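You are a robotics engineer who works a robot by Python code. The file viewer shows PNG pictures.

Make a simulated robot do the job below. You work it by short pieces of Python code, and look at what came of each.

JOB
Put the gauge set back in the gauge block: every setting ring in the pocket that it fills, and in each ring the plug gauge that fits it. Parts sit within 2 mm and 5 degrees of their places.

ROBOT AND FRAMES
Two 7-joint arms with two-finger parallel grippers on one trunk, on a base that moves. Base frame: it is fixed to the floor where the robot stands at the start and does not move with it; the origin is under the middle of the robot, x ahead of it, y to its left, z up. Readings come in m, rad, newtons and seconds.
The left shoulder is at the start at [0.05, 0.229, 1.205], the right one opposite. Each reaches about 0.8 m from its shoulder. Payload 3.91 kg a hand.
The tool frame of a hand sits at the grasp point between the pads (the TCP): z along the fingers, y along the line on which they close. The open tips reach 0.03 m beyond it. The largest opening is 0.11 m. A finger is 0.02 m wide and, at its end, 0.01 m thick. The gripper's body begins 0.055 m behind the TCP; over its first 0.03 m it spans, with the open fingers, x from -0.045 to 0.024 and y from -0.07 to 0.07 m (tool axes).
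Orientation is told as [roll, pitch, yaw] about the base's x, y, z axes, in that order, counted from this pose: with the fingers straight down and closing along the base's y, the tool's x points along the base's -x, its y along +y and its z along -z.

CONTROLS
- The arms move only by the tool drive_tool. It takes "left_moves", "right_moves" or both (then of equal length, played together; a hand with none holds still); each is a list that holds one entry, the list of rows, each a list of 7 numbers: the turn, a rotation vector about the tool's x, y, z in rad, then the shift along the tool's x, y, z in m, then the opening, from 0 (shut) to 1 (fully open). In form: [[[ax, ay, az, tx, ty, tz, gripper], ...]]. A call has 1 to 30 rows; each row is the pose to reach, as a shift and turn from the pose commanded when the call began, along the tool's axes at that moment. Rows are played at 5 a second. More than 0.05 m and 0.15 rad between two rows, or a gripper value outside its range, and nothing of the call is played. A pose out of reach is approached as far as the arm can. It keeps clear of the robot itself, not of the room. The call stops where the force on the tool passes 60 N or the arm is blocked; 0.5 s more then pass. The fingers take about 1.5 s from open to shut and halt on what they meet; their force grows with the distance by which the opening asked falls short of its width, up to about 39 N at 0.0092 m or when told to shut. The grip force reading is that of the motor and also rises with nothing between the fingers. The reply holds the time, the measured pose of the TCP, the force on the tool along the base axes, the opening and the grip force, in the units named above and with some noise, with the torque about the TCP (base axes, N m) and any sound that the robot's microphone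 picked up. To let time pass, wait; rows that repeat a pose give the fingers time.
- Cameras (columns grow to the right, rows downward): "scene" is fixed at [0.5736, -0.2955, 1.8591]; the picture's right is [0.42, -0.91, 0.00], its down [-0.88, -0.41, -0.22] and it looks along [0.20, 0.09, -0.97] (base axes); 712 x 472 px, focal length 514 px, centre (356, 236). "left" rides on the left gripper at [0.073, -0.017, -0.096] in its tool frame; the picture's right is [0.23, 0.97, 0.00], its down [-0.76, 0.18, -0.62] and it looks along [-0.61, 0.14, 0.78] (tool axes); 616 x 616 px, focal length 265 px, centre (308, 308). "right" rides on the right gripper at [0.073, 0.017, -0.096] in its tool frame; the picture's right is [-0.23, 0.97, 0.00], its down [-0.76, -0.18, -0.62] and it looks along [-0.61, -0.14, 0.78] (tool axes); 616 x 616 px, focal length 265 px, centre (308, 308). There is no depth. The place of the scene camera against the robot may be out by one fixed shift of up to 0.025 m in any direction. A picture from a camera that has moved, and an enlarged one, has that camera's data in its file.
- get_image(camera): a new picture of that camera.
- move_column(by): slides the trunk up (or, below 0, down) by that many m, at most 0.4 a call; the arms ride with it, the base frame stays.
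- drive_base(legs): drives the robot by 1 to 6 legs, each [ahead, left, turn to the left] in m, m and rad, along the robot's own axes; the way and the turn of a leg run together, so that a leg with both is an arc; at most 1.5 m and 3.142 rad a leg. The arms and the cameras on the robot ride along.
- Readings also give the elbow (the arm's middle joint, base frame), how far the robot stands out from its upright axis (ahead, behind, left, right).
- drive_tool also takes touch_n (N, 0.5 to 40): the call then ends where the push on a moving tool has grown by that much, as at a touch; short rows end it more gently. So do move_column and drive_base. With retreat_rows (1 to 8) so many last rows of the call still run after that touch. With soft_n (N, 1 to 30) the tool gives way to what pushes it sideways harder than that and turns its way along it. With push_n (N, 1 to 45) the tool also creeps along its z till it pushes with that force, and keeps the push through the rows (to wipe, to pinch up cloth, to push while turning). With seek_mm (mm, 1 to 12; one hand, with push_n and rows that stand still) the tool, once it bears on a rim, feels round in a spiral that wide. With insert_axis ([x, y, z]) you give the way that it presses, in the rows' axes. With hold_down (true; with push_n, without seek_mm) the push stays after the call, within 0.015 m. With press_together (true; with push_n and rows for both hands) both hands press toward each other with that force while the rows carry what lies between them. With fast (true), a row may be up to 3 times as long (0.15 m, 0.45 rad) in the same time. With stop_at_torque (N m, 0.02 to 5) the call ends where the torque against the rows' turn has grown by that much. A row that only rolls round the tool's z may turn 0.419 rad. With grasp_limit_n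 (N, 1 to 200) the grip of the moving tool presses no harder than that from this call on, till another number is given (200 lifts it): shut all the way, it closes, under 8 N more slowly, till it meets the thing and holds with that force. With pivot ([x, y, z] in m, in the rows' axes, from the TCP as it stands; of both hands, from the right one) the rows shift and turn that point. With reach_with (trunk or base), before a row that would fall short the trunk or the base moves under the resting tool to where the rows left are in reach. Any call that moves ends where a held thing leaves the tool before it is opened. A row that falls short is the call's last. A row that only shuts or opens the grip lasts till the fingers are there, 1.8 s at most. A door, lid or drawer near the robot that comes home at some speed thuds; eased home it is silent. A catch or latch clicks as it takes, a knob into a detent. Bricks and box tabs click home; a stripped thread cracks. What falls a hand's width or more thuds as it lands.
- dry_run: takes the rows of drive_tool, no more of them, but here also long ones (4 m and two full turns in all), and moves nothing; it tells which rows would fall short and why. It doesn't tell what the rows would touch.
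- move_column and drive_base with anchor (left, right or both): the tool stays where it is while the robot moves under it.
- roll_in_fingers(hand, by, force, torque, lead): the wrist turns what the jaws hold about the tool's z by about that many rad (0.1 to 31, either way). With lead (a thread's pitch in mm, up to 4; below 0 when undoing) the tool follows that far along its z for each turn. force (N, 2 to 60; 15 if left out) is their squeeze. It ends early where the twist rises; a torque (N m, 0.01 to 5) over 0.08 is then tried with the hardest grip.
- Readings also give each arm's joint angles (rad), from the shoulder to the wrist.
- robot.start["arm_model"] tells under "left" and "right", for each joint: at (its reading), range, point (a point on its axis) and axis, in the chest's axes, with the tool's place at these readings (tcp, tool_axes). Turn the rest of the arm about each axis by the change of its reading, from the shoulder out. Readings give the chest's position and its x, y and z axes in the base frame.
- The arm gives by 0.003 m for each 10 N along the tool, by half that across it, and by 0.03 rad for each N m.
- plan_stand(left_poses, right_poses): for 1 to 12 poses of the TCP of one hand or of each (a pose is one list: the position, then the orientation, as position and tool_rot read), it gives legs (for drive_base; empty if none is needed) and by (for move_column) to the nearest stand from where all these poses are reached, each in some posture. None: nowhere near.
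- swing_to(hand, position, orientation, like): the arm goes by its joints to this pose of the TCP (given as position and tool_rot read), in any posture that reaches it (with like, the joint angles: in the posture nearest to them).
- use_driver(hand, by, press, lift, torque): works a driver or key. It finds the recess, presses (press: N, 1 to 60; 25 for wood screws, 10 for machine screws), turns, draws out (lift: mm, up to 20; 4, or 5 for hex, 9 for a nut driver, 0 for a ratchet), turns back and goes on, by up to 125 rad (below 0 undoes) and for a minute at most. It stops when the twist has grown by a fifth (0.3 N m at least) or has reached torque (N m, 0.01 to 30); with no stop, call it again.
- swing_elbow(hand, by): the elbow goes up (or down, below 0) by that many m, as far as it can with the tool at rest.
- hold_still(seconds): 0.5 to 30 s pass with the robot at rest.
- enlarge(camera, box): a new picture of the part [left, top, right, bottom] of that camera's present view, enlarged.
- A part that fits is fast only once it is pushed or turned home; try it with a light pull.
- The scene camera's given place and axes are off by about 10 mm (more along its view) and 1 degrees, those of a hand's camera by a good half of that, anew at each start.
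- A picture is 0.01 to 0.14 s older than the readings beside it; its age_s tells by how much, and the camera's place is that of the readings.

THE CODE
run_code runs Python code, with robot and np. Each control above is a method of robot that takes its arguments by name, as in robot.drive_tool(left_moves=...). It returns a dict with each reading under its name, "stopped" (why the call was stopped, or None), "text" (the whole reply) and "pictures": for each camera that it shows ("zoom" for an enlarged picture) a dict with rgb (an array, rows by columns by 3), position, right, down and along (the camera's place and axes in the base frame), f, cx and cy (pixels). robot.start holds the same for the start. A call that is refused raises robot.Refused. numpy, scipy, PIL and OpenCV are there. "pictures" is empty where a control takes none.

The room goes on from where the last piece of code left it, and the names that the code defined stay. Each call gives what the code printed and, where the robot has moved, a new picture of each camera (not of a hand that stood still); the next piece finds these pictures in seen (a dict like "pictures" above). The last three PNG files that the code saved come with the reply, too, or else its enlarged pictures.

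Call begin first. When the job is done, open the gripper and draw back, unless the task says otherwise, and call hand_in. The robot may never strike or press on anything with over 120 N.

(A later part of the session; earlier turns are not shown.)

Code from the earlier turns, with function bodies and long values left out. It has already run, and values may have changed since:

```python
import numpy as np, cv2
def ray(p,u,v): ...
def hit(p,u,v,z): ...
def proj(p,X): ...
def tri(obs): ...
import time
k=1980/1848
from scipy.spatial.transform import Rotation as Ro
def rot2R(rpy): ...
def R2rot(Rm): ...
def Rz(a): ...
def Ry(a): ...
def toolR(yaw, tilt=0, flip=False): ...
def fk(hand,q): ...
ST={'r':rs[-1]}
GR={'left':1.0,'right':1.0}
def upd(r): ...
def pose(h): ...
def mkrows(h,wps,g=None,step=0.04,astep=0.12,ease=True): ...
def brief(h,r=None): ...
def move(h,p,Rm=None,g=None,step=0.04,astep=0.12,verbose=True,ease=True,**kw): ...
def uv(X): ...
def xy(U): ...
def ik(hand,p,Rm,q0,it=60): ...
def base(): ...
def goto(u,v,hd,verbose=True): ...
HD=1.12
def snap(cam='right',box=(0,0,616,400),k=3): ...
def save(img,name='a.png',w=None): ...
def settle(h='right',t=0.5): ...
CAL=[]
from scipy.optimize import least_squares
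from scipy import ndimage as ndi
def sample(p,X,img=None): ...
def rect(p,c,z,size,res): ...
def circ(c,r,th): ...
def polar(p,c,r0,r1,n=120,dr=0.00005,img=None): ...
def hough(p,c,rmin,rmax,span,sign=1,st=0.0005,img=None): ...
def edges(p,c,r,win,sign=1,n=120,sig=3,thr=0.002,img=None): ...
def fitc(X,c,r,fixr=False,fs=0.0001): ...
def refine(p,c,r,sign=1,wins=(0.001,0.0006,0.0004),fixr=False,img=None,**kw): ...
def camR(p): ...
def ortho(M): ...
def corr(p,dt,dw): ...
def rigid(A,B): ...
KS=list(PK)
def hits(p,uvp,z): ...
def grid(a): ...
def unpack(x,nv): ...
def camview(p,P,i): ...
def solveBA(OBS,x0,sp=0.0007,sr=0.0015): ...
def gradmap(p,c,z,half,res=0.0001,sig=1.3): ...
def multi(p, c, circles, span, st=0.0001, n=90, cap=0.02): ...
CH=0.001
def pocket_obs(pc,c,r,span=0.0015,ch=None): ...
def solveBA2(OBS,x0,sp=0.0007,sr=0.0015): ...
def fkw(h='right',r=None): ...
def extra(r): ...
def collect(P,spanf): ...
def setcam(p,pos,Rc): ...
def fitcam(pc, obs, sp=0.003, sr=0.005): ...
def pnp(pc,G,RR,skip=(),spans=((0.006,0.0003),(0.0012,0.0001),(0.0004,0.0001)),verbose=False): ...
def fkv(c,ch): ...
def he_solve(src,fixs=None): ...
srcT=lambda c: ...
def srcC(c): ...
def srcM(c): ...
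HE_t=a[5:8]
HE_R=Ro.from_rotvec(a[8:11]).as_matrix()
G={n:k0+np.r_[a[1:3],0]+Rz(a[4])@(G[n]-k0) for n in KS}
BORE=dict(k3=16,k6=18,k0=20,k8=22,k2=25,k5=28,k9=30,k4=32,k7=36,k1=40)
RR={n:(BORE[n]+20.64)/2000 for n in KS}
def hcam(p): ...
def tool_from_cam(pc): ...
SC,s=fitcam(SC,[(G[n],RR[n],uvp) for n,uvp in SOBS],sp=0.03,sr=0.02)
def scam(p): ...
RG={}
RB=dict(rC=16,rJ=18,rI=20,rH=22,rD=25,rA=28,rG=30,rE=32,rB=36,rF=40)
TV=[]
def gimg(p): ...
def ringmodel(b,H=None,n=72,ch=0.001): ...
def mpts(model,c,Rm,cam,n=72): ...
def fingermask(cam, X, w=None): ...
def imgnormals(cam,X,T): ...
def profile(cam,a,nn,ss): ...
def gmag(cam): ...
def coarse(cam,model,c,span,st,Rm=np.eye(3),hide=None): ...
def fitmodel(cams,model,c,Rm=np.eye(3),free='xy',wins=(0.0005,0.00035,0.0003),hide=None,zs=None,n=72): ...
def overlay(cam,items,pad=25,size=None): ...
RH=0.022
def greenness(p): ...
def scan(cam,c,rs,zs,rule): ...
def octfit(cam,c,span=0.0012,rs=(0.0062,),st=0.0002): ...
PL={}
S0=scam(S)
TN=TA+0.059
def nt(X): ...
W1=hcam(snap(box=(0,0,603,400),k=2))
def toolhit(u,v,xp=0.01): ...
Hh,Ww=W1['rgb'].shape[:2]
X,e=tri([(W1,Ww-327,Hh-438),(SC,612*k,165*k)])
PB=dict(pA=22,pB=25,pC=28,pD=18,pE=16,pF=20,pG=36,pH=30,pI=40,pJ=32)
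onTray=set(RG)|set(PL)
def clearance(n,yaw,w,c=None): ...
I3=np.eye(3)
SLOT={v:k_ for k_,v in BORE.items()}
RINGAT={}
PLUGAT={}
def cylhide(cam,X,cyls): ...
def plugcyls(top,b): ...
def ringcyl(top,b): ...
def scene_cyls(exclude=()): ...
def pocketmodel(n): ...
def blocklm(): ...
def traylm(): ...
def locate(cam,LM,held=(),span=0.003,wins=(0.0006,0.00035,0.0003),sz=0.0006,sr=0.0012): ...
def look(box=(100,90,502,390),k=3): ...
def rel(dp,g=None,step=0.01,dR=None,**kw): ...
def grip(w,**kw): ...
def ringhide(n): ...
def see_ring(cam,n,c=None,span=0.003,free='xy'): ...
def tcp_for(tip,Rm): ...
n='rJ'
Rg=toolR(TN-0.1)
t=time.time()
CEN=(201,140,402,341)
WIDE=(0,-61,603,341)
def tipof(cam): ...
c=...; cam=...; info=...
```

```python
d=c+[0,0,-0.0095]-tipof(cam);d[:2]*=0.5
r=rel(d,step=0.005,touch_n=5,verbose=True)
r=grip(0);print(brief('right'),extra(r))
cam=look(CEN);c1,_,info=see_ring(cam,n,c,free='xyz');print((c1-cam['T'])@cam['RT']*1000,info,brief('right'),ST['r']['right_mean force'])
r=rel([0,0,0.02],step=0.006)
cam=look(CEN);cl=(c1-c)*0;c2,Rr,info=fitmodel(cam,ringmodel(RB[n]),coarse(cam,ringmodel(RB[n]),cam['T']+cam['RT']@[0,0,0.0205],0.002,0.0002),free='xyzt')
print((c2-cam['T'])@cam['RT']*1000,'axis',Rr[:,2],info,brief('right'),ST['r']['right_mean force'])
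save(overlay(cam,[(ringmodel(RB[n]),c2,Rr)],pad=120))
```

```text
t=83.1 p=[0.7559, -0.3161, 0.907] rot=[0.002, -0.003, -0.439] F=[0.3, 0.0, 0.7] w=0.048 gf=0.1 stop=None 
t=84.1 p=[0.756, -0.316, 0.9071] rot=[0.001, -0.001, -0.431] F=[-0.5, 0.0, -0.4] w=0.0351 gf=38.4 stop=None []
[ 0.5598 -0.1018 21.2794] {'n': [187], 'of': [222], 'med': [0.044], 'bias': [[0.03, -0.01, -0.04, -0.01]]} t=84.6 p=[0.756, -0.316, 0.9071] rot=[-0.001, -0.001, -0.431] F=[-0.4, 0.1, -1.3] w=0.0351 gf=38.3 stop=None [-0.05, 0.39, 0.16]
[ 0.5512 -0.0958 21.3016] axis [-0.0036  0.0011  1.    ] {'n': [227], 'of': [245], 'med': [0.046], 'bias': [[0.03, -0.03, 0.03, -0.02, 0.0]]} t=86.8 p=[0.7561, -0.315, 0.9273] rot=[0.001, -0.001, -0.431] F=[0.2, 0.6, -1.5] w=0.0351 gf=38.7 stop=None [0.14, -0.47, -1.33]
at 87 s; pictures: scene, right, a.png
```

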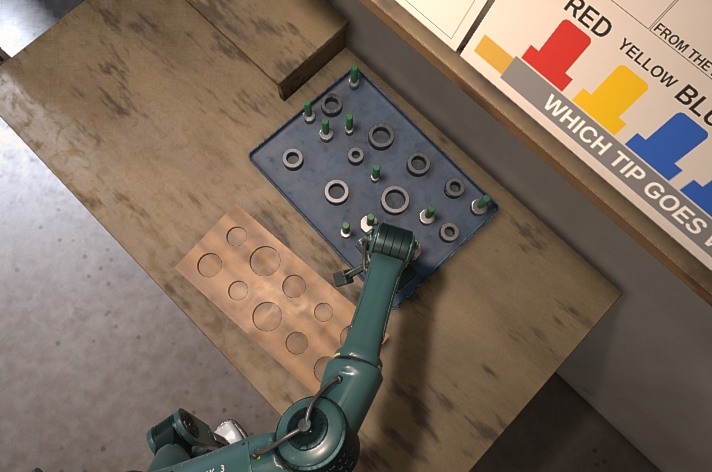

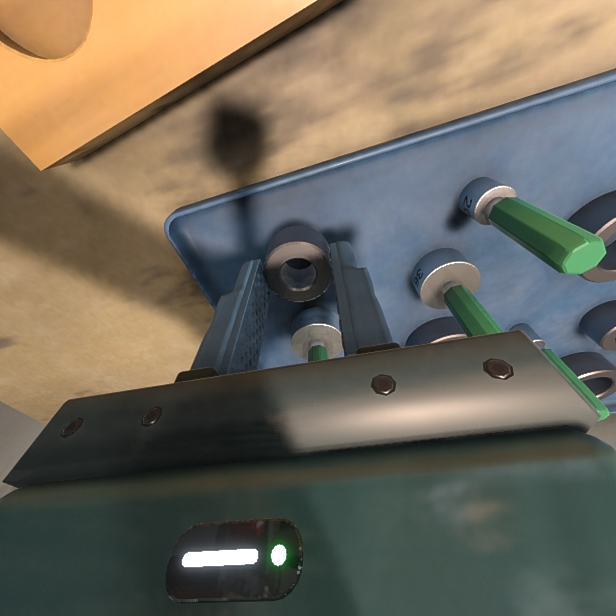

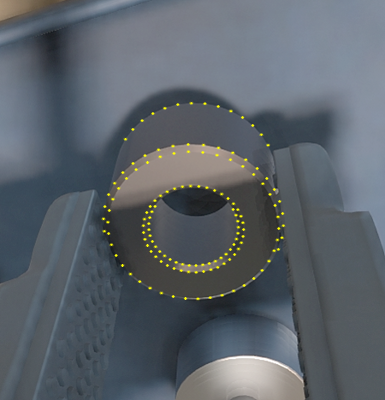

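```python
onTray.discard(n)
HELD=dict(n=n,b=RB[n],t=(c2-cam['T'])@cam['RT'],R=cam['RT'].T@Rr)
def held_pose(cam):
    t,Rt=tool_from_cam(cam);return t+Rt@HELD['t'],Rt@HELD['R']
def hover_ring(kn,Rm,gap):
    return G[kn]+[0,0,RH+gap]-Rm@HELD['t']
def measure_ring(kn,span=0.003,verbose=True):
    cam=look(WIDE);b=HELD['b']
    c,Rr=held_pose(cam);c,Rr,info=fitmodel(cam,ringmodel(b),c,Rr,free='xyzt')
    new=(c-cam['T'])@cam['RT'];slip=new-HELD['t'];HELD['t']=new;HELD['R']=cam['RT'].T@Rr
    cam=locate(cam,blocklm(),held=ringcyl(c,b),span=span)
    c,Rr=held_pose(cam);bot=c-Rr[:,2]*RH;e=bot-G[kn]
    if verbose: print('err',np.round(e*1000,2),'axis',Rr[:2,2].round(3),'slip',np.round(slip*1000,1),cam['loc'])
    return cam,e,c,Rr
kn=SLOT[RB[n]]
r=rel([0,0,0.085],step=0.03)
Rm=toolR(TN)
tg=hover_ring(kn,Rm,0.008)
r=move('right',[tg[0],tg[1],1.01],Rm);r=move('right',tg,Rm,step=0.025)
cam,e,c,Rr=measure_ring(kn)
def show(cam,kn,items,pad=100): save(overlay(cam,items+[(pocketmodel(kn),G[kn],I3)],pad=pad))
show(cam,kn,[(ringmodel(HELD['b']),c,Rr)])
```

```text
t=90.4 p=[0.6041, -0.0835, 1.0119] rot=[-0.001, -0.004, -0.343] F=[0.4, 0.7, -0.9] w=0.0351 gf=38.6 stop=None 
t=91.7 p=[0.6031, -0.0808, 0.9368] rot=[-0.007, 0.004, -0.334] F=[0.0, 0.0, -1.3] w=0.0351 gf=39.0 stop=None 
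err [ 0.72 -0.35  5.8 ] axis [0.006 0.004] slip [-0. -0.  0.] shift [ 0.6 -0.7 -0.2] rot [-0.2  0.   0.1] n 316/340 med 0.12px
at 92 s; pictures: scene, right, a.png
```

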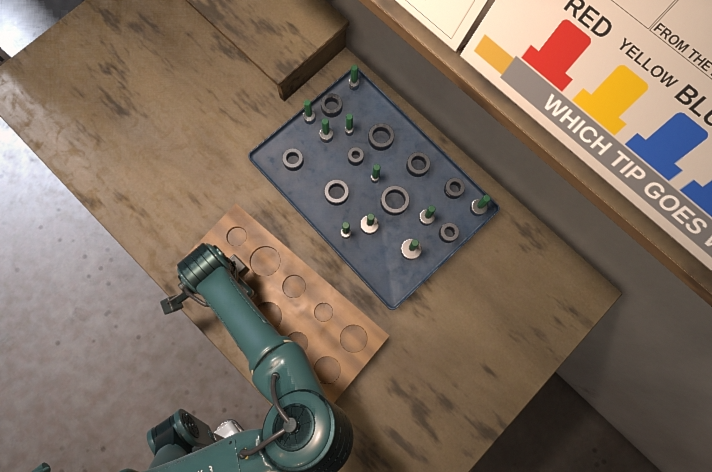

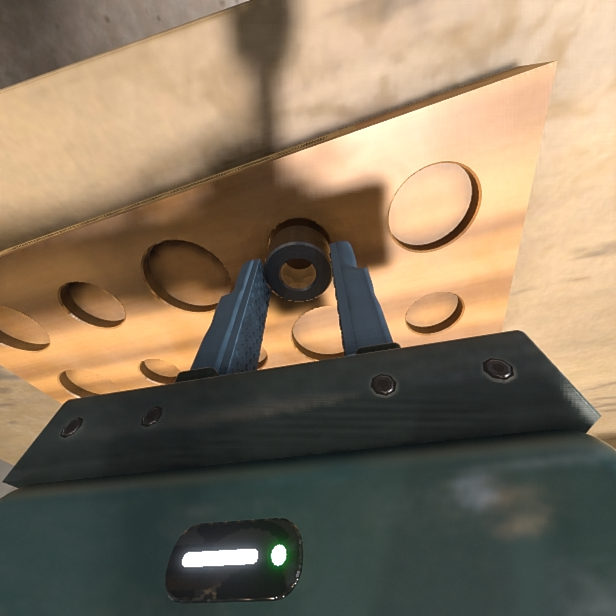

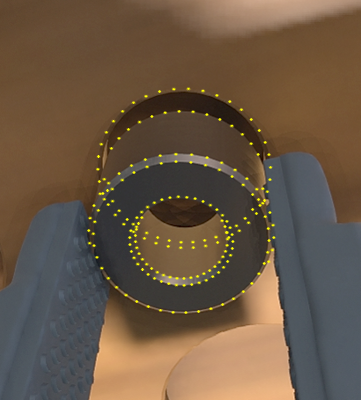

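```python
def level(Rr):
    a=Rr[:,2];v=np.cross(a,[0,0,1]);return Ro.from_rotvec(v).as_matrix()
def trim(cam,e,Rr,bot,gap):
    dR=level(Rr);t,Rt=tool_from_cam(cam)
    d=-e+[0,0,gap]+((bot-t)-dR@(bot-t))
    return rel(d,dR=dR,step=0.005,touch_n=6)
for it in range(3):
    trim(cam,e,Rr,c-Rr[:,2]*RH,0.0025);cam,e,c,Rr=measure_ring(kn,span=0.002)
    if np.linalg.norm(e[:2])<0.0005: break
r=rel([-e[0]*0.5,-e[1]*0.5,-e[2]-0.0105],step=0.002,ease=False,touch_n=5,verbose=True)
cam,e,c,Rr=measure_ring(kn,span=0.002);print(ST['r']['right_mean force'],brief('right'))
show(cam,kn,[(ringmodel(HELD['b'])[:4],c,Rr)])
```

```text
err [ 0.08 -0.68  2.33] axis [ 0.002 -0.008] slip [-0.  -0.   0.1] shift [ 1.3 -0.2 -0.4] rot [-0.4  0.5 -0.4] n 308/324 med 0.13px
err [-1.35  0.44  3.1 ] axis [-0.003  0.001] slip [ 0.   0.  -0.1] shift [-0.6 -0.7 -0.1] rot [ 0.8 -1.6 -0.9] n 205/324 med 0.43px
err [-1.31  0.4   3.2 ] axis [-0.003  0.   ] slip [-0. -0.  0.] shift [-0.6 -0.7 -0.1] rot [ 0.6 -1.6 -1.1] n 202/323 med 0.44px
t=97.5 p=[0.6033, -0.0816, 0.9227] rot=[-0.002, -0.004, -0.333] F=[-0.2, 0.4, 0.5] w=0.0351 gf=38.6 stop=stopped in row 7 (right hand): the force on the tool changed by as much as was asked; the commanded pose now lies on the row's line, as far along as the tool got 
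err [ 0.82 -0.37 -9.14] axis [-0.007  0.015] slip [-0.3 -0.1  0.5] shift [-0.2 -0.1 -0.1] rot [-0.1 -0.  -0.9] n 264/273 med 0.12px
[-0.36, -0.43, 0.32] t=98.1 p=[0.6033, -0.0816, 0.9227] rot=[-0.002, -0.002, -0.333] F=[0.5, -0.5, 0.1] w=0.0351 gf=38.3 stop=None
at 98 s; pictures: scene, right, a.png
```

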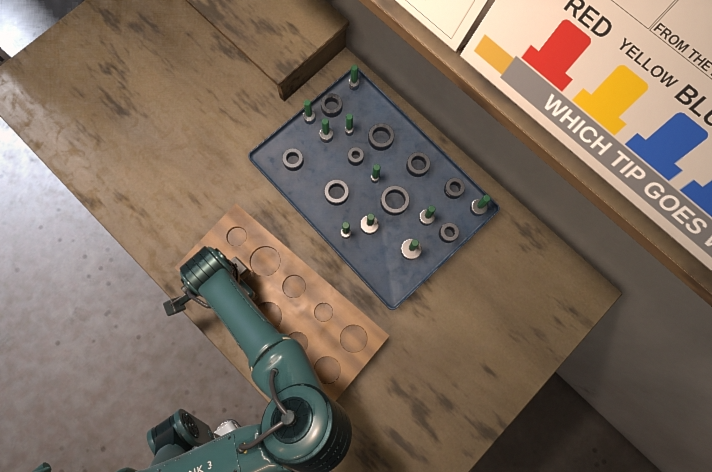

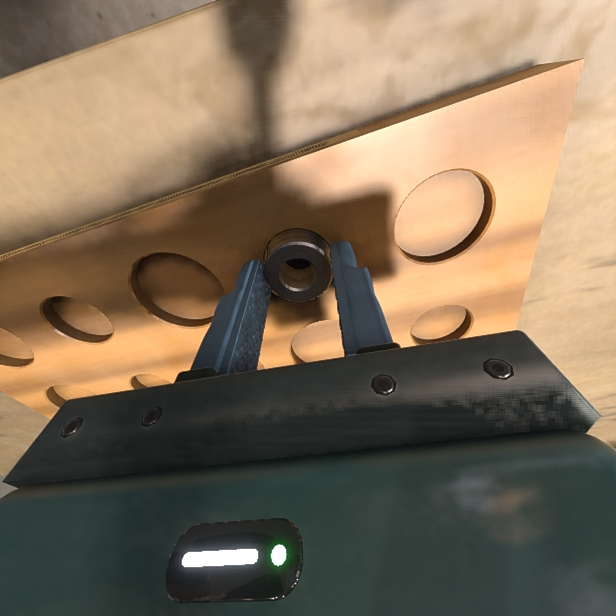

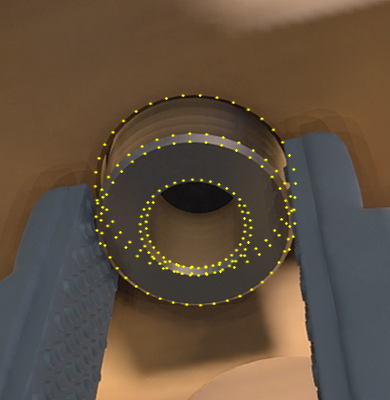

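```python
def locate(cam,LM,held=(),span=0.003,wins=(0.0006,0.00035,0.0003),sz=0.0008,sr=0.0015,tries=5):
    gimg(cam);gmag(cam);c0=cam;H_,W_=cam['rgb'].shape[:2];top=8+max(0,cam['cy']-308*cam['f']/265.1)
    Xs=[];Ts=[]
    for model,c,key in LM:
        Pl,Tl,I=mpts(model,c,I3,cam,60);X=c+Pl
        q=proj(cam,X);m=(q[:,0]>12)&(q[:,0]<W_-12)&(q[:,1]>top+4)&(q[:,1]<H_-12)&((X-cam['position'])@cam['along']>0.03)
        if m.sum()==0 or np.linalg.norm(c-cam['position'])>0.33: continue
        m&=~fingermask(cam,X)&~cylhide(cam,X,scene_cyls((key,))+list(held))
        Xs.append(X[m]);Ts.append(Tl[m])
    X,T=np.vstack(Xs),np.vstack(Ts)
    a,nn=imgnormals(cam,X,T);d=np.arange(-span,span+1e-9,0.00025)
    D=np.stack(np.meshgrid(d,d,np.arange(-0.0015,0.0016,0.0005),indexing='ij'),-1).reshape(-1,3)
    q=proj(cam,X[None]+D[:,None])-0.5;gx,gy=gmag(cam)
    g=np.abs(ndi.map_coordinates(gx,[q[...,1],q[...,0]],order=1)*nn[:,0]+ndi.map_coordinates(gy,[q[...,1],q[...,0]],order=1)*nn[:,1])
    sc=np.sqrt(np.minimum(g,0.05)).mean(1);starts=[]
    for i in np.argsort(-sc):
        if all(np.linalg.norm(D[i]-s)>0.0007 for s in starts): starts.append(D[i])
        if len(starts)>=tries: break
    best=None
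    def mk(x): return setcam(c0,c0['position']+x[:3],Ro.from_rotvec(x[3:]).as_matrix()@camR(c0))
    for D0 in starts:
        x=np.r_[-D0,0,0,0];cam=mk(x)
        for win in wins:
            a,nn=imgnormals(cam,X,T);ppm=cam['f']/0.17
            w=max(win*ppm,1.2);ss=np.arange(-w-3,w+3.01,0.25);g=profile(cam,a,nn,ss);ins=np.abs(ss)<=w
            ok=~np.isnan(g).any(1);g=np.nan_to_num(g);j=np.where(ins,g,-1).argmax(1);ar=np.arange(len(j))
            ok&=ins[j-1]&ins[j+1]&(g[ar,j]>0.010)
            den=g[ar,j-1]-2*g[ar,j]+g[ar,j+1];off=ss[j]+0.25*np.where(den<0,0.5*(g[ar,j-1]-g[ar,j+1])/np.minimum(den,-1e-9),0)
            q=(a+nn*off[:,None])[ok];Xk=X[ok];nk=nn[ok]
            def f(x):
                e=((proj(mk(x),Xk)-q)*nk).sum(1)/0.6
                return np.r_[e/np.sqrt(np.sqrt(1+e*e)),x/[0.005,0.005,sz,sr,sr,0.005]]
            x=least_squares(f,x,x_scale=0.001).x;cam=mk(x)
        e=np.abs(((proj(cam,Xk)-q)*nk).sum(1));score=(e<0.4).sum()/len(X)
        if best is None or score>best[0]: best=(score,x,np.median(e))
        if score>0.75: break
    score,x,med=best;cam=mk(x);cam['score']=score
    cam['loc']=f"shift {np.round(x[:3]*1000,1)} rot {np.round(x[3:]*1000,1)} fit {score:.2f} of {len(X)}"
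    return cam
def check_ring(kn):
    cam=look(WIDE);b=BORE[kn];c=G[kn]+[0,0,0.013];RINGAT.pop(kn,None)
    cam=locate(cam,[l for l in blocklm() if l[2][1]!=kn],held=ringcyl(c,b),span=0.002)
    m=ringmodel(b)[:4];hide=lambda Pl,cam,c,Rm: cylhide(cam,c+Pl@Rm.T,scene_cyls())
    c=coarse(cam,m,c,0.0015,0.0002,hide=hide);c1,Rr,info=fitmodel(cam,m,c,free='xyzt',hide=hide)
    c2,_,info2=fitmodel(cam,m,np.r_[c1[:2],c[2]],free='xy',hide=hide)
    print('seated',kn,b,'free fit',np.round((c1-G[kn])*1000,2),'axis',Rr[:2,2].round(3),'at 13 mm',np.round((c2-G[kn])[:2]*1000,2),info['med'],info2['med'],cam['loc'])
    RINGAT[kn]=c2
    return cam,c1,Rr
r=grip(HELD['b']/1000+0.018+0.008);print(brief('right'))
r=rel([0,0,0.02],step=0.006)
cam,c,Rr=check_ring(kn);HELD=None
show(cam,kn,[(ringmodel(BORE[kn])[:4],c,Rr)])
```

```text
t=98.6 p=[0.6034, -0.0815, 0.9227] rot=[-0.002, -0.002, -0.333] F=[-0.1, 0.2, 0.4] w=0.0444 gf=0.1 stop=None
seated k6 18 free fit [ 0.7  -0.09 12.76] axis [-0.009  0.012] at 13 mm [ 0.59 -0.01] [0.051] [0.052] shift [ 1.  -0.  -0.1] rot [-0.1 -0.5 -0.3] fit 0.89 of 307
at 101 s; pictures: scene, right, a.png
```

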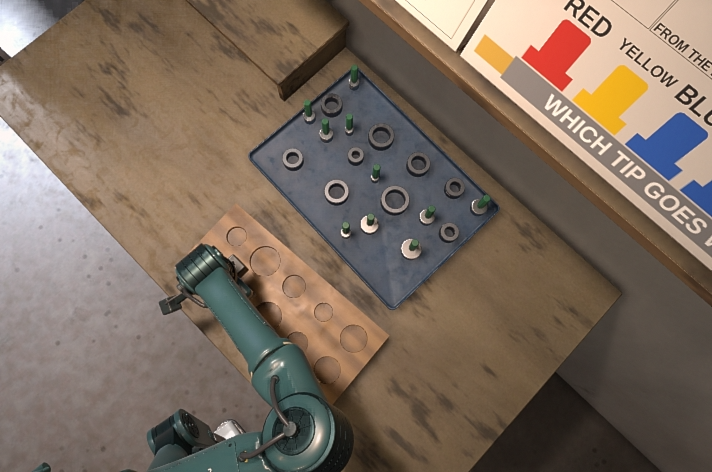

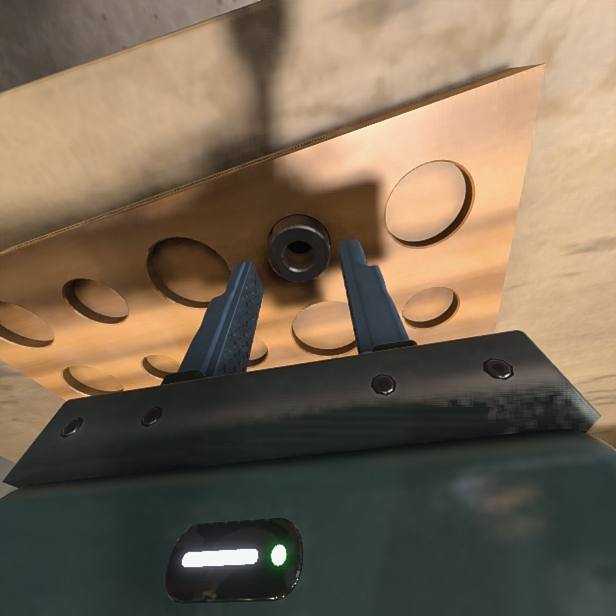

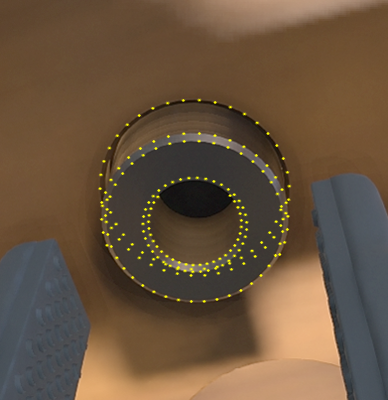

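```python
r=rel([0,0,0.07],step=0.03)
def rimprof(cam,z,n0,t0,axis,L=0.02):
    s=np.arange(-L,L,0.0001);o=np.arange(-0.015,0.015,0.001)
    A,B=np.meshgrid(s,o,indexing='xy')
    X=np.stack([n0+(A if axis==0 else B),t0+(B if axis==0 else A),0*A+z],-1)@Rz(TN).T
    q=(proj(cam,X)-0.5).astype(np.float32);return cv2.remap(cam['rgb'],q[...,0],q[...,1],cv2.INTER_CUBIC)
cs=[nt(hit(SC,u*k,v*k,0.872)) for u,v in ((440,566),(1040,62),(1850,858),(1250,1428))];print(np.array(cs))
ims=[]
for z in (0.868,0.872,0.876):
    ims.append(np.vstack([rimprof(c_,z,0.85,0.32,1) for c_ in (SC,TV[1],TV[2],W1)]+[rimprof(c_,z,0.785,0.12,0) for c_ in (SC,TV[0],TV[1],TV[2],hcam(CAL[0]))]))
save(np.hstack(ims))
```

```text
[[ 0.7992  0.3158  0.872 ]
 [ 1.105   0.3039  0.872 ]
 [ 1.0836 -0.1315  0.872 ]
 [ 0.7798 -0.1175  0.872 ]]
at 102 s; pictures: scene, right, a.png
```

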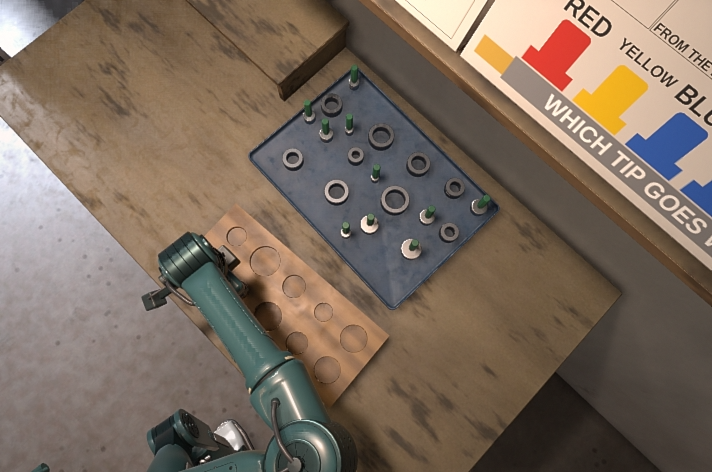

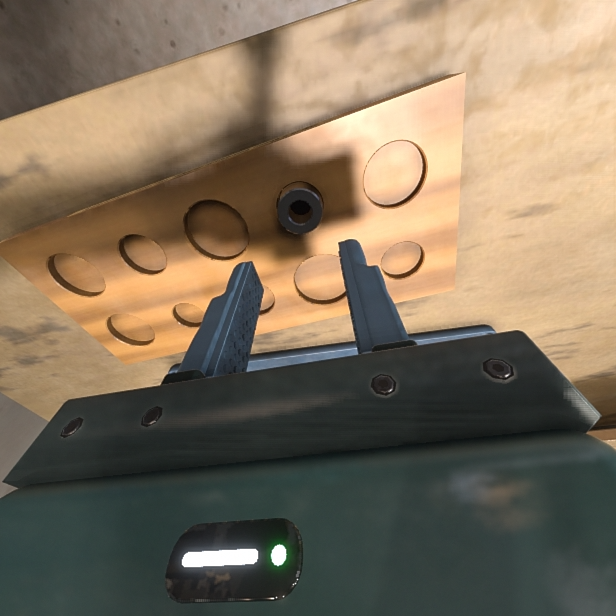

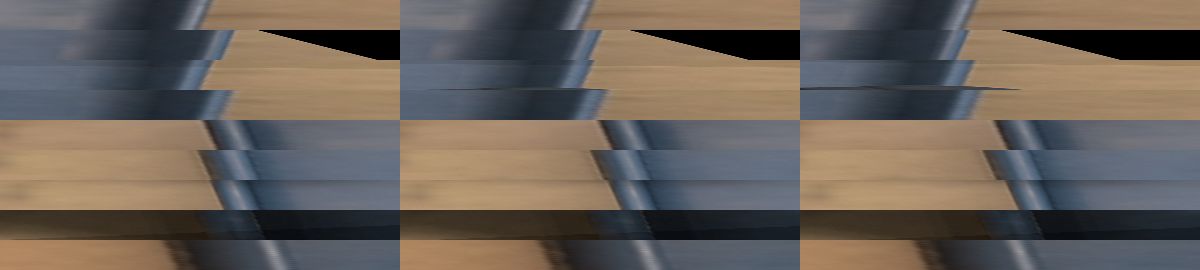

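```python
def tn(U): return Rz(TN)@np.asarray(U,float)
def rimclear(c,yaw,w):
    out=[]
    for sx in (-1,1):
        for sy in (-1,1):
            q=nt(c+Rz(yaw)@[sx*0.011,sy*(w/2+0.011),0])
            out+=[0.319-0.045*(q[0]-0.85)-0.004-q[1],q[1]-(-0.121-0.045*(q[0]-0.78)+0.004),1.087+0.046*(q[1]+0.13)-0.004-q[0]]
    return min(out)
def shoulder():
    b=base();return nt(np.r_[b[:2]+Rz(b[2])[:2,:2]@[0.05,-0.229],0])
def stand(target,Rm,kind,force=False):
    w=nt(np.array(target)-Rm[:,2]*0.19);s=shoulder();d=(w-s)[:2];dist=np.linalg.norm(d);br=np.degrees(np.arctan2(d[1],d[0]))
    if not force and 0.36<dist<0.55 and 12<br<60: return False
    if kind=='pick': cn=min(0.22,w[0]-0.233-0.50);ct=w[1]-0.0255-0.14
    else: cn=w[0]-0.233-0.40;ct=w[1]-0.0255-0.24
    b=base();cur=nt([b[0],b[1],0])
    if np.hypot(cn-cur[0],ct-cur[1])<0.02: return False
    # hand: high, and placed so that it stays clear of the wall through the drive
    p,Rr=pose('right');pn=nt(p);assert p[2]>1.0,'lift first'
    end=pn[0]+max(0,cn-cur[0])
    if end>0.95: move('right',tn([pn[0]-(end-0.95),pn[1],pn[2]]),verbose=False)
    t=tn([cn,ct,0])[:2];dd=Rz(-b[2])[:2,:2]@(t-b[:2]);dh=HD+0.01-b[2]
    r=upd(robot.drive_base(legs=[[float(dd[0]),float(dd[1]),float(dh) if abs(dh)>0.025 else 0.0]]))
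    b=base();print('stand',nt([b[0],b[1],0])[:2],'asked',round(cn,3),round(ct,3),'hd',b[2],r['stopped'],extra(r))
    assert not r['stopped']
    return True
def okmove(*a,**kw):
    r=move('right',*a,verbose=False,**kw)
    assert not r['stopped'] and not any('out of reach' in l for l in extra(r)),'move fell short'
    return r
ZC=1.03
def pick_ring(n,dyaw,tilt=0.0):
    global HELD
    b=RB[n];w=b/1000+0.018+0.011;yaw=TN+np.radians(dyaw);Rg=toolR(yaw,tilt);c=RG[n]['c']
    cl=clearance(n,yaw,w);rc=rimclear(c,yaw,w);print(n,b,'clear',round(cl[0]*1000),cl[1],'rim',round(rc*1000))
    assert cl[0]>0.006 and rc>0.004
    stand(tcp_for(c,Rg),Rg,'pick')
    up=tcp_for(c,Rg);up[2]=ZC
    okmove(up,Rg,g=w/0.11)
    okmove(tcp_for(c+[0,0,0.07],Rg),Rg,step=0.02)
    cam=look(CEN);c,_,info=see_ring(cam,n,span=0.006,free='xy');print(' seen',np.round((c-RG[n]['c'])*1000,1),info['med'],info['n'],info['of'])
    assert info['med'][0]<0.12
    r=rel(c+[0,0,0.05]-tipof(cam),step=0.02)
    r=rel([0,0,-0.042],step=0.006,touch_n=5);assert not r['stopped']
    for it in range(3):
        cam=look(CEN);c,_,info=see_ring(cam,n,c,free='xyz');d=c-tipof(cam);print(' off',np.round(d*1000,1),info['med'])
        assert info['med'][0]<0.12
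        if np.linalg.norm(d[:2])<0.0015: break
        rel(d+[0,0,0.006],step=0.005)
    depth=0.0095-0.006*np.sin(tilt)
    r=rel(d+[0,0,-depth],step=0.004,touch_n=5);assert not r['stopped']
    r=grip(0);print(' grip',r['right_width'],r['right_finger_force'],r['right_contact_force'])
    assert abs(r['right_width']-(b/1000+0.017))<0.002
    r=rel([0,0,0.025],step=0.005);onTray.discard(n)
    cam=look(CEN);c0=tipof(cam)+[0,0,depth];m=ringmodel(b)
    c2,Rr,info=fitmodel(cam,m,coarse(cam,m,c0,0.003,0.0002),free='xyzt',wins=(0.0007,0.0005,0.00035,0.0003))
    HELD=dict(n=n,b=b,t=(c2-cam['T'])@cam['RT'],R=cam['RT'].T@Rr,tilt=tilt)
    print(' held',np.round(HELD['t']*1000,1),'depth',round((c2-tipof(cam))[2]*1000,1),'axis',Rr[:2,2].round(3),info['med'],info['n'],info['of'],ST['r']['right_mean force'])
    save(overlay(cam,[(m,c2,Rr)],pad=60,size=200))
    assert info['med'][0]<0.1
    p=pose('right')[0];okmove([p[0],p[1],ZC],step=0.025)
pick_ring('rE',-15)
```

```text
rE 32 clear 29 pF rim 142
stand [ 0.1395 -0.0356] asked 0.138 -0.037 hd 1.127 None []
 seen [0.  0.5 0. ] [0.04] [237] [263]
 off [-1.1 -0.4 -7.3] [0.036]
 grip 0.0484 38.5 [1.0, 0.4, -0.1]
 held [-0.4 -0.1 19.7] depth 10.3 axis [-0.003 -0.   ] [0.036] [230] [249] [-0.21, 0.09, -1.79]
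at 118 s; pictures: scene, right, left, a.png
```

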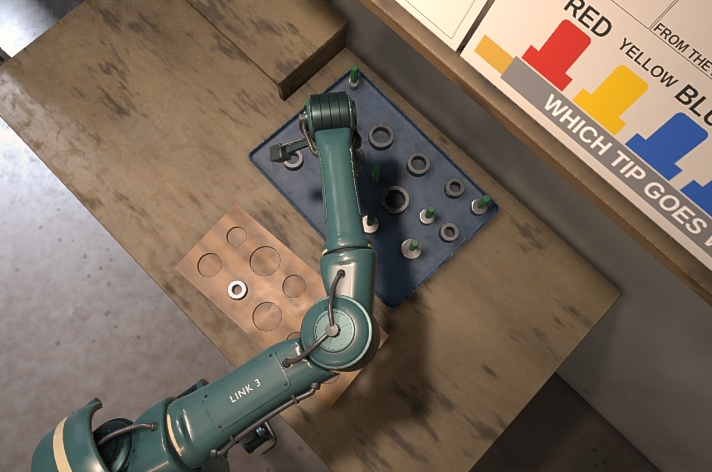

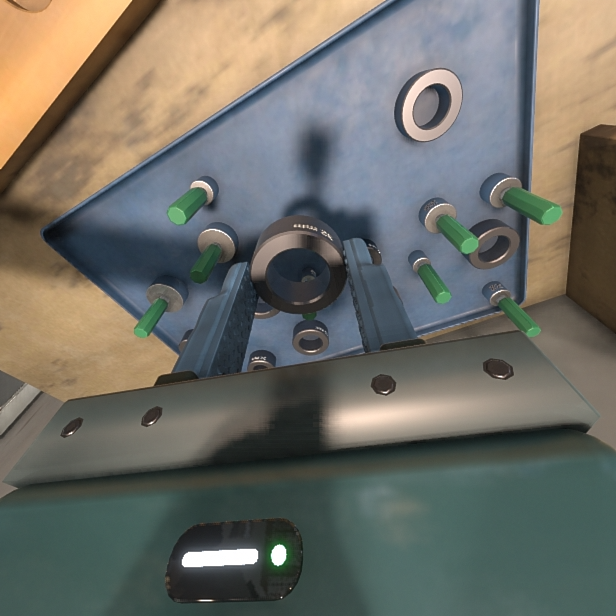

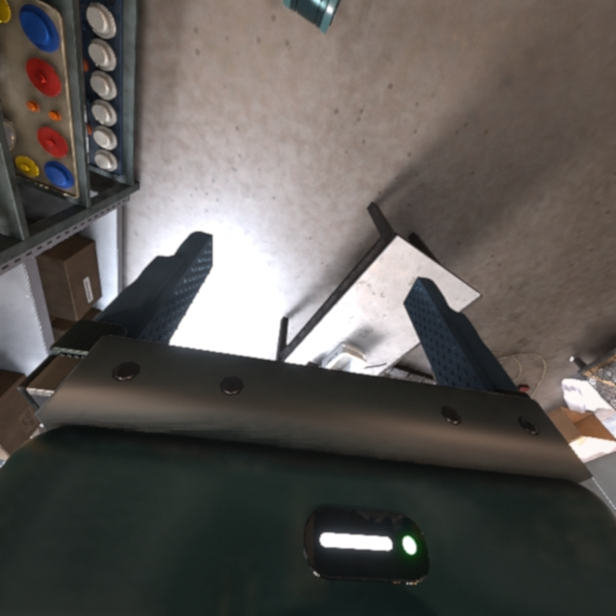

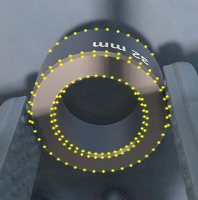

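```python
def measure_ring(kn,span=0.003,verbose=True,refit=True):
    cam=look(WIDE);b=HELD['b'];slip=np.zeros(3)
    c,Rr=held_pose(cam)
    if refit:
        m=ringmodel(b) if refit==1 else ringmodel(b)[:4]
        c,Rr,info=fitmodel(cam,m,c,Rr,free='xyzt',wins=(0.0007,0.0005,0.00035,0.0003))
        new=(c-cam['T'])@cam['RT'];slip=new-HELD['t'];HELD['t']=new;HELD['R']=cam['RT'].T@Rr
    cam=locate(cam,blocklm(),held=ringcyl(c,b),span=span)
    c,Rr=held_pose(cam);bot=c-Rr[:,2]*RH;e=bot-G[kn]
    if verbose: print(' err',np.round(e*1000,2),'axis',Rr[:2,2].round(3),'slip',np.round(slip*1000,1),cam['loc'])
    return cam,e,c,Rr
def place_ring(dyaw=0):
    global HELD
    b=HELD['b'];kn=SLOT[b];Rm=toolR(TN+np.radians(dyaw),HELD['tilt'])
    tg=hover_ring(kn,Rm,0.012)
    stand(tg,Rm,'place')
    okmove([tg[0],tg[1],ZC],Rm);okmove(tg+[0,0,0.02],Rm,step=0.025);okmove(tg,Rm,step=0.008)
    cam,e,c,Rr=measure_ring(kn);assert cam['score']>0.55
    for it in range(4):
        dR=level(Rr) if np.linalg.norm(Rr[:2,2])>0.012 else I3
        t,Rt=tool_from_cam(cam);bot=c-Rr[:,2]*RH
        rel(-e+[0,0,0.003]+((bot-t)-dR@(bot-t)),dR=dR,step=0.004)
        cam,e,c,Rr=measure_ring(kn,span=0.002,refit=False);assert cam['score']>0.55
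        if np.linalg.norm(e[:2])<0.0008: break
    r=rel([-e[0]*0.7,-e[1]*0.7,-e[2]-0.0115],step=0.002,ease=False,touch_n=5)
    cam,e,c,Rr=measure_ring(kn,span=0.002,refit=2);print(' F',ST['r']['right_mean force'])
    save(overlay(cam,[(ringmodel(b)[:4],c,Rr)],pad=60,size=200))
    assert e[2]<-0.0075,'not down'
    release_ring(kn)
def release_ring(kn):
    global HELD
    b=HELD['b'];grip(b/1000+0.018+0.008)
    rel([0,0,0.022],step=0.006);HELD=None
    cam,c,Rr=check_ring(kn)
    save(overlay(cam,[(ringmodel(b)[:4],c,Rr)],pad=60,size=200))
    p=pose('right')[0];okmove([p[0],p[1],ZC],step=0.03)
_move=move
def move(h,p,Rm=None,**kw):
    v=kw.pop('verbose',True)
    import io,contextlib
    with contextlib.redirect_stdout(io.StringIO()): r=_move(h,p,Rm,verbose=False,**kw)
    if v or extra(r): print(brief(h)[:150],extra(r))
    elif r['stopped']: print(' stop:',r['stopped'][:75],r[h+'_position'],r[h+'_contact_force'])
    return r
place_ring()
```

```text
stand [ 0.0494 -0.3714] asked 0.053 -0.366 hd 1.124 None []
 err [-0.22  1.06 12.8 ] axis [0. 0.] slip [ 0.  0. -0.] shift [-1.2 -0.5  0.3] rot [-0.8 -0.3  0.5] fit 0.92 of 312
 err [-0.42 -0.44  2.51] axis [0. 0.] slip [0. 0. 0.] shift [ 0.1  0.3 -0.2] rot [ 0.5 -0.7 -0.8] fit 0.91 of 290
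 err [ 0.29  0.11 -9.04] axis [-0.     0.002] slip [-0.1 -0.1  0.2] shift [ 0.  -0.4  0.6] rot [ 0.6 -0.3 -0.5] fit 0.93 of 262
 F [-0.02, 0.0, 2.01]
seated k4 32 free fit [ 0.27  0.04 12.9 ] axis [-0.002  0.   ] at 13 mm [0.23 0.07] [0.046] [0.044] shift [-0.4  0.1  0.8] rot [1.7 0.2 0.6] fit 0.92 of 278
at 134 s; pictures: scene, right, left, a.png
```

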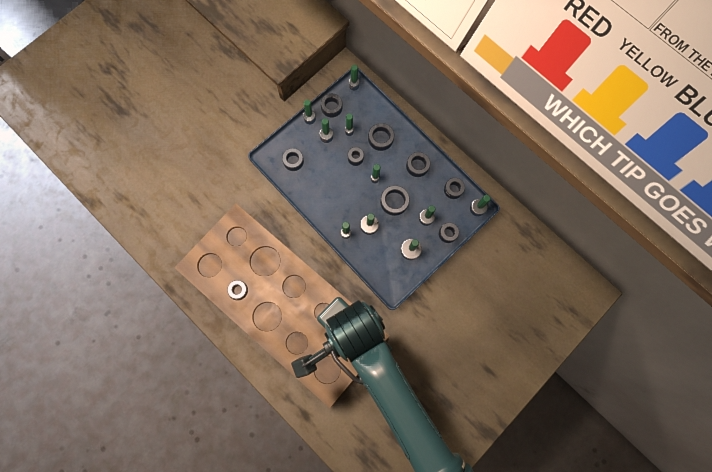

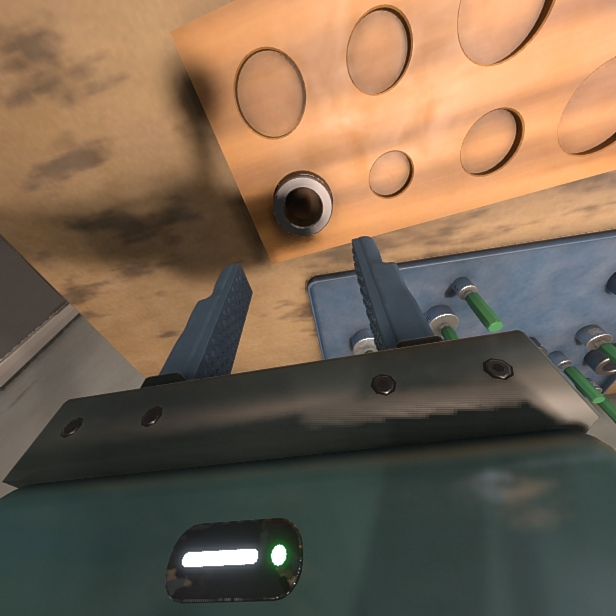

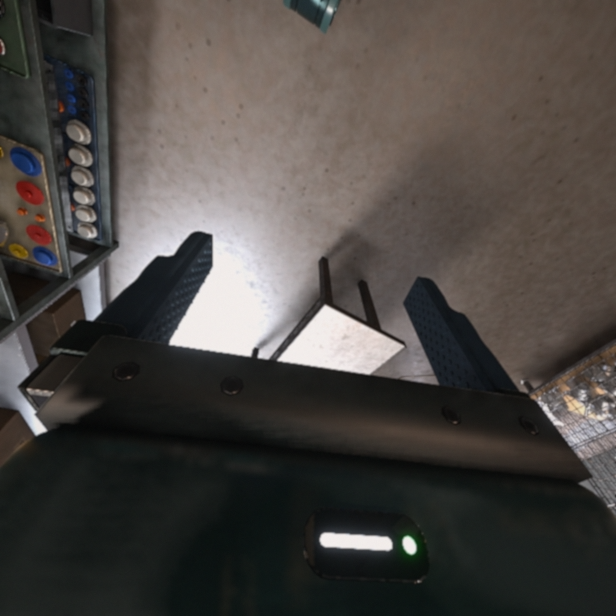

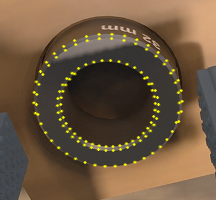

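```python
pick_ring('rD',-15);place_ring()
```

```text
rD 25 clear 59 pB rim 32
stand [0.1246 0.0748] asked 0.125 0.078 hd 1.122 None []
 seen [ 0.  -0.1  0. ] [0.042] [227] [258]
 off [ 0.1  0.2 -7.5] [0.032]
 grip 0.0418 38.5 [-0.3, -0.2, -0.7]
 held [ 0.4 -0.1 19.8] depth 10.2 axis [-0.002  0.003] [0.04] [238] [251] [-0.33, -0.18, -1.36]
stand [ 0.0498 -0.2165] asked 0.044 -0.215 hd 1.12 None []
 err [-1.    1.14 12.76] axis [ 0.002 -0.007] slip [-0. -0.  0.] shift [-0.3  0.8  0.1] rot [ 0.2  0.5 -0.5] fit 0.80 of 750
 err [-0.08 -0.49  2.77] axis [ 0.002 -0.007] slip [0. 0. 0.] shift [ 0.4 -0.5 -0.5] rot [-0.1  0.9 -1.9] fit 0.80 of 645
 stop: stopped in row 8 (right hand): the force on the tool changed by as much as  [0.6562, -0.1759, 0.9203] [0.6, -0.1, 1.2]
 err [ 0.49 -0.52 -9.01] axis [-0.002  0.003] slip [-0.2 -0.   0.3] shift [-0.1  0.1  0.7] rot [ 0.8  0.  -1.4] fit 0.80 of 553
 F [0.08, -0.18, 0.02]
seated k2 25 free fit [ 0.47 -0.44 12.82] axis [-0.006  0.006] at 13 mm [ 0.39 -0.39] [0.051] [0.052] shift [0.6 0.8 0.5] rot [ 0.2  0.4 -2.3] fit 0.79 of 692
at 168 s; pictures: scene, right, left, a.png
```

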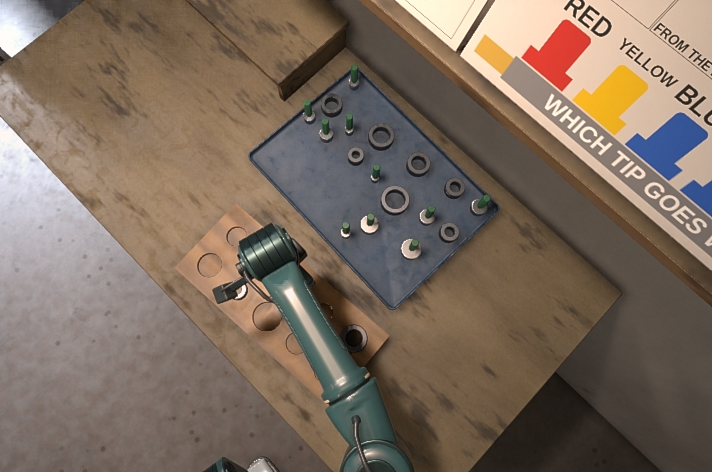

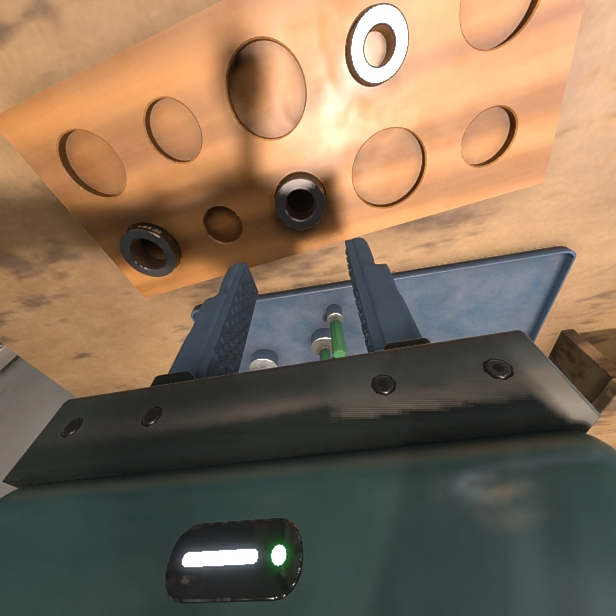

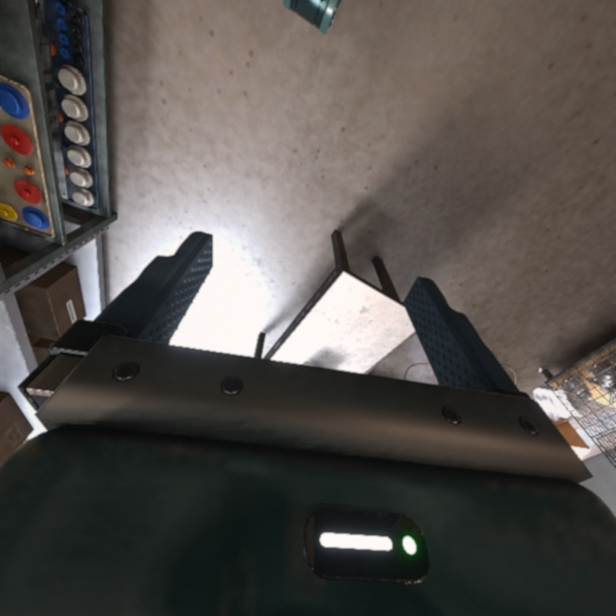

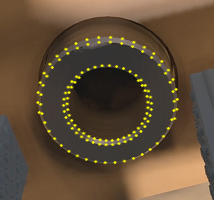

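```python
b=base();t=tn([0.19,-0.17,0])[:2];dd=Rz(-b[2])[:2,:2]@(t-b[:2])
r=upd(robot.drive_base(legs=[[float(dd[0]),float(dd[1]),0.0]]));print(nt([*base()[:2],0]),r['stopped'],extra(r))
r=move('right',tn([0.56,0.16,1.08]),toolR(TN+1.1,-0.55));settle()
V1=hcam(snap(box=(0,0,603,400),k=1.5 and 2))
save(V1['rgb'])
```

```text
[ 0.1856 -0.1731  0.    ] None []
t=173.3 p=[0.5813, -0.0332, 1.0794] rot=[-0.006, 0.55, 0.761] F=[-0.2, 1.0, 0.6] w=0.0509 gf=0.0 stop=None []
at 174 s; pictures: scene, right, left, a.png
```

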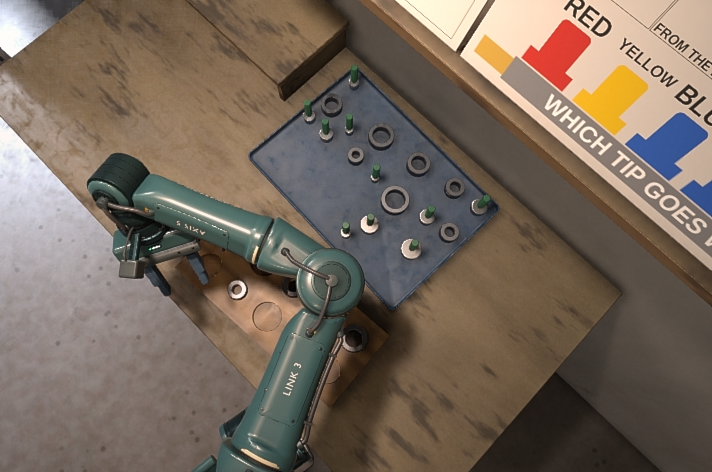

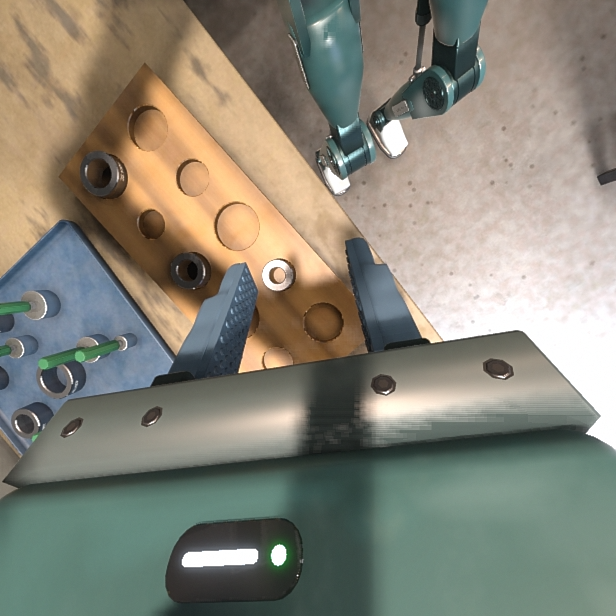

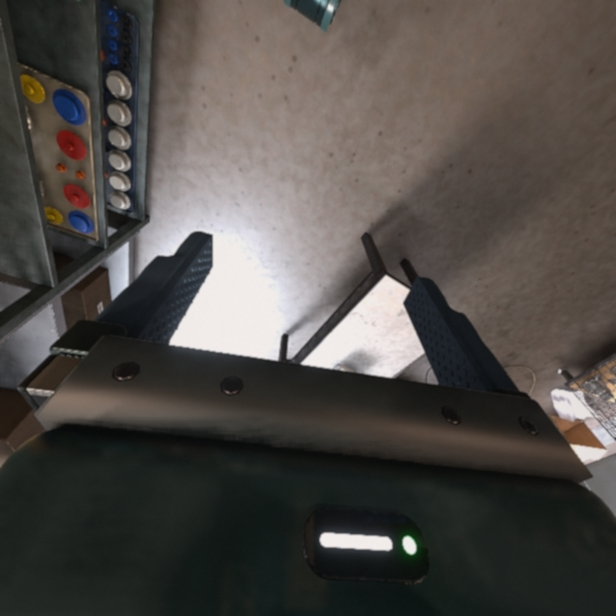

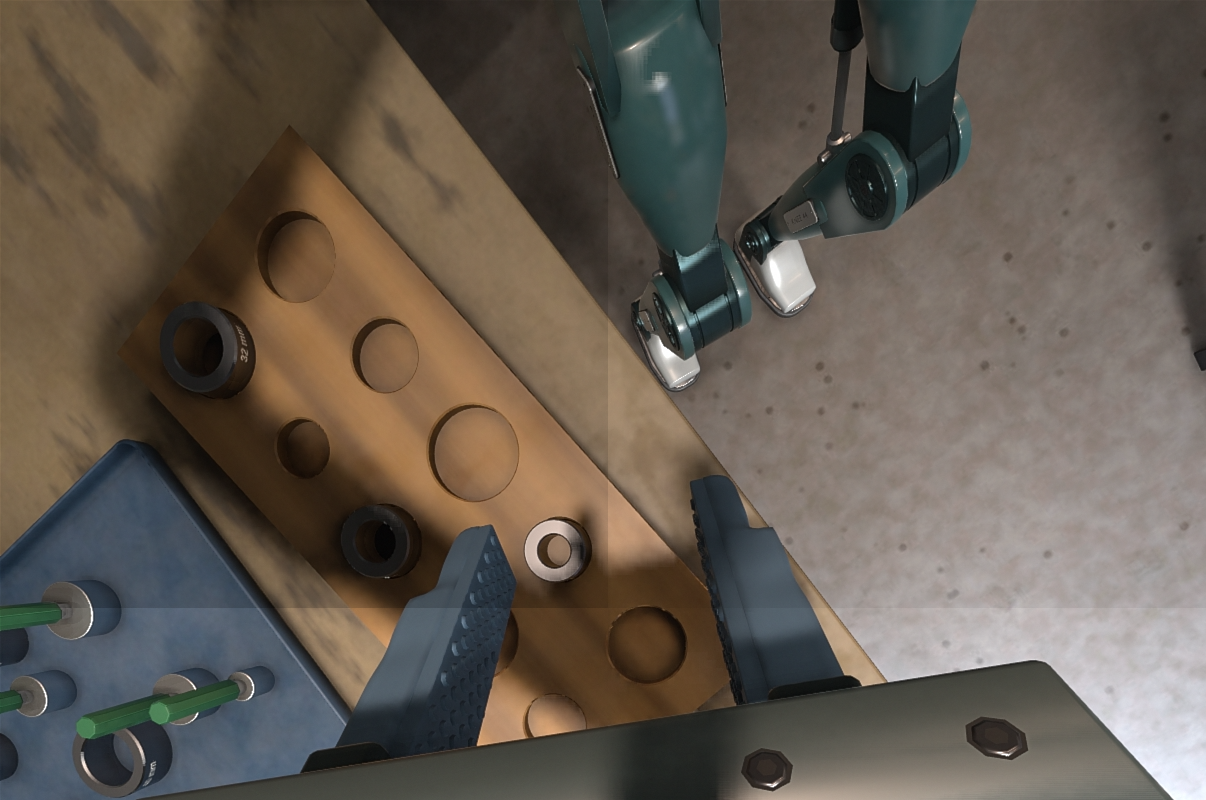

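```python
print('edge',nt(hit(V1,368,2,0.861)),nt(hit(V1,880,675,0.861)))
print('thigh',nt(hit(V1,578,70,0.72)),'knee',nt(hit(V1,655,300,0.55)),'foot',nt(hit(V1,634,315,0.02)))
r=move('right',tn([0.80,0.05,1.05]),toolR(TN))
pick_ring('rF',-45)
```

```text
edge [ 0.4891 -0.1972  0.861 ] [0.4911 0.301  0.861 ]
thigh [ 0.3725 -0.1877  0.72  ] knee [ 0.3943 -0.0724  0.55  ] foot [ 0.3279 -0.2706  0.02  ]
t=176.7 p=[0.7705, -0.2159, 1.0505] rot=[0.002, 0.002, -0.337] F=[0.2, -0.7, -0.6] w=0.0509 gf=0.0 stop=None []
rF 40 clear 20 pE rim 109
stand [ 0.2052 -0.1328] asked 0.209 -0.133 hd 1.12 None []
 seen [-0.1  0.8  0. ] [0.038] [250] [262]
 off [ 0.6  1.3 -8.1] [0.032]
 grip 0.0572 37.9 [-0.3, 0.3, 0.2]
 held [-0.2 -0.2 20.6] depth 9.4 axis [-0.002  0.002] [0.036] [242] [254] [-0.18, 0.2, -1.96]
at 193 s; pictures: scene, right, left, a.png
```

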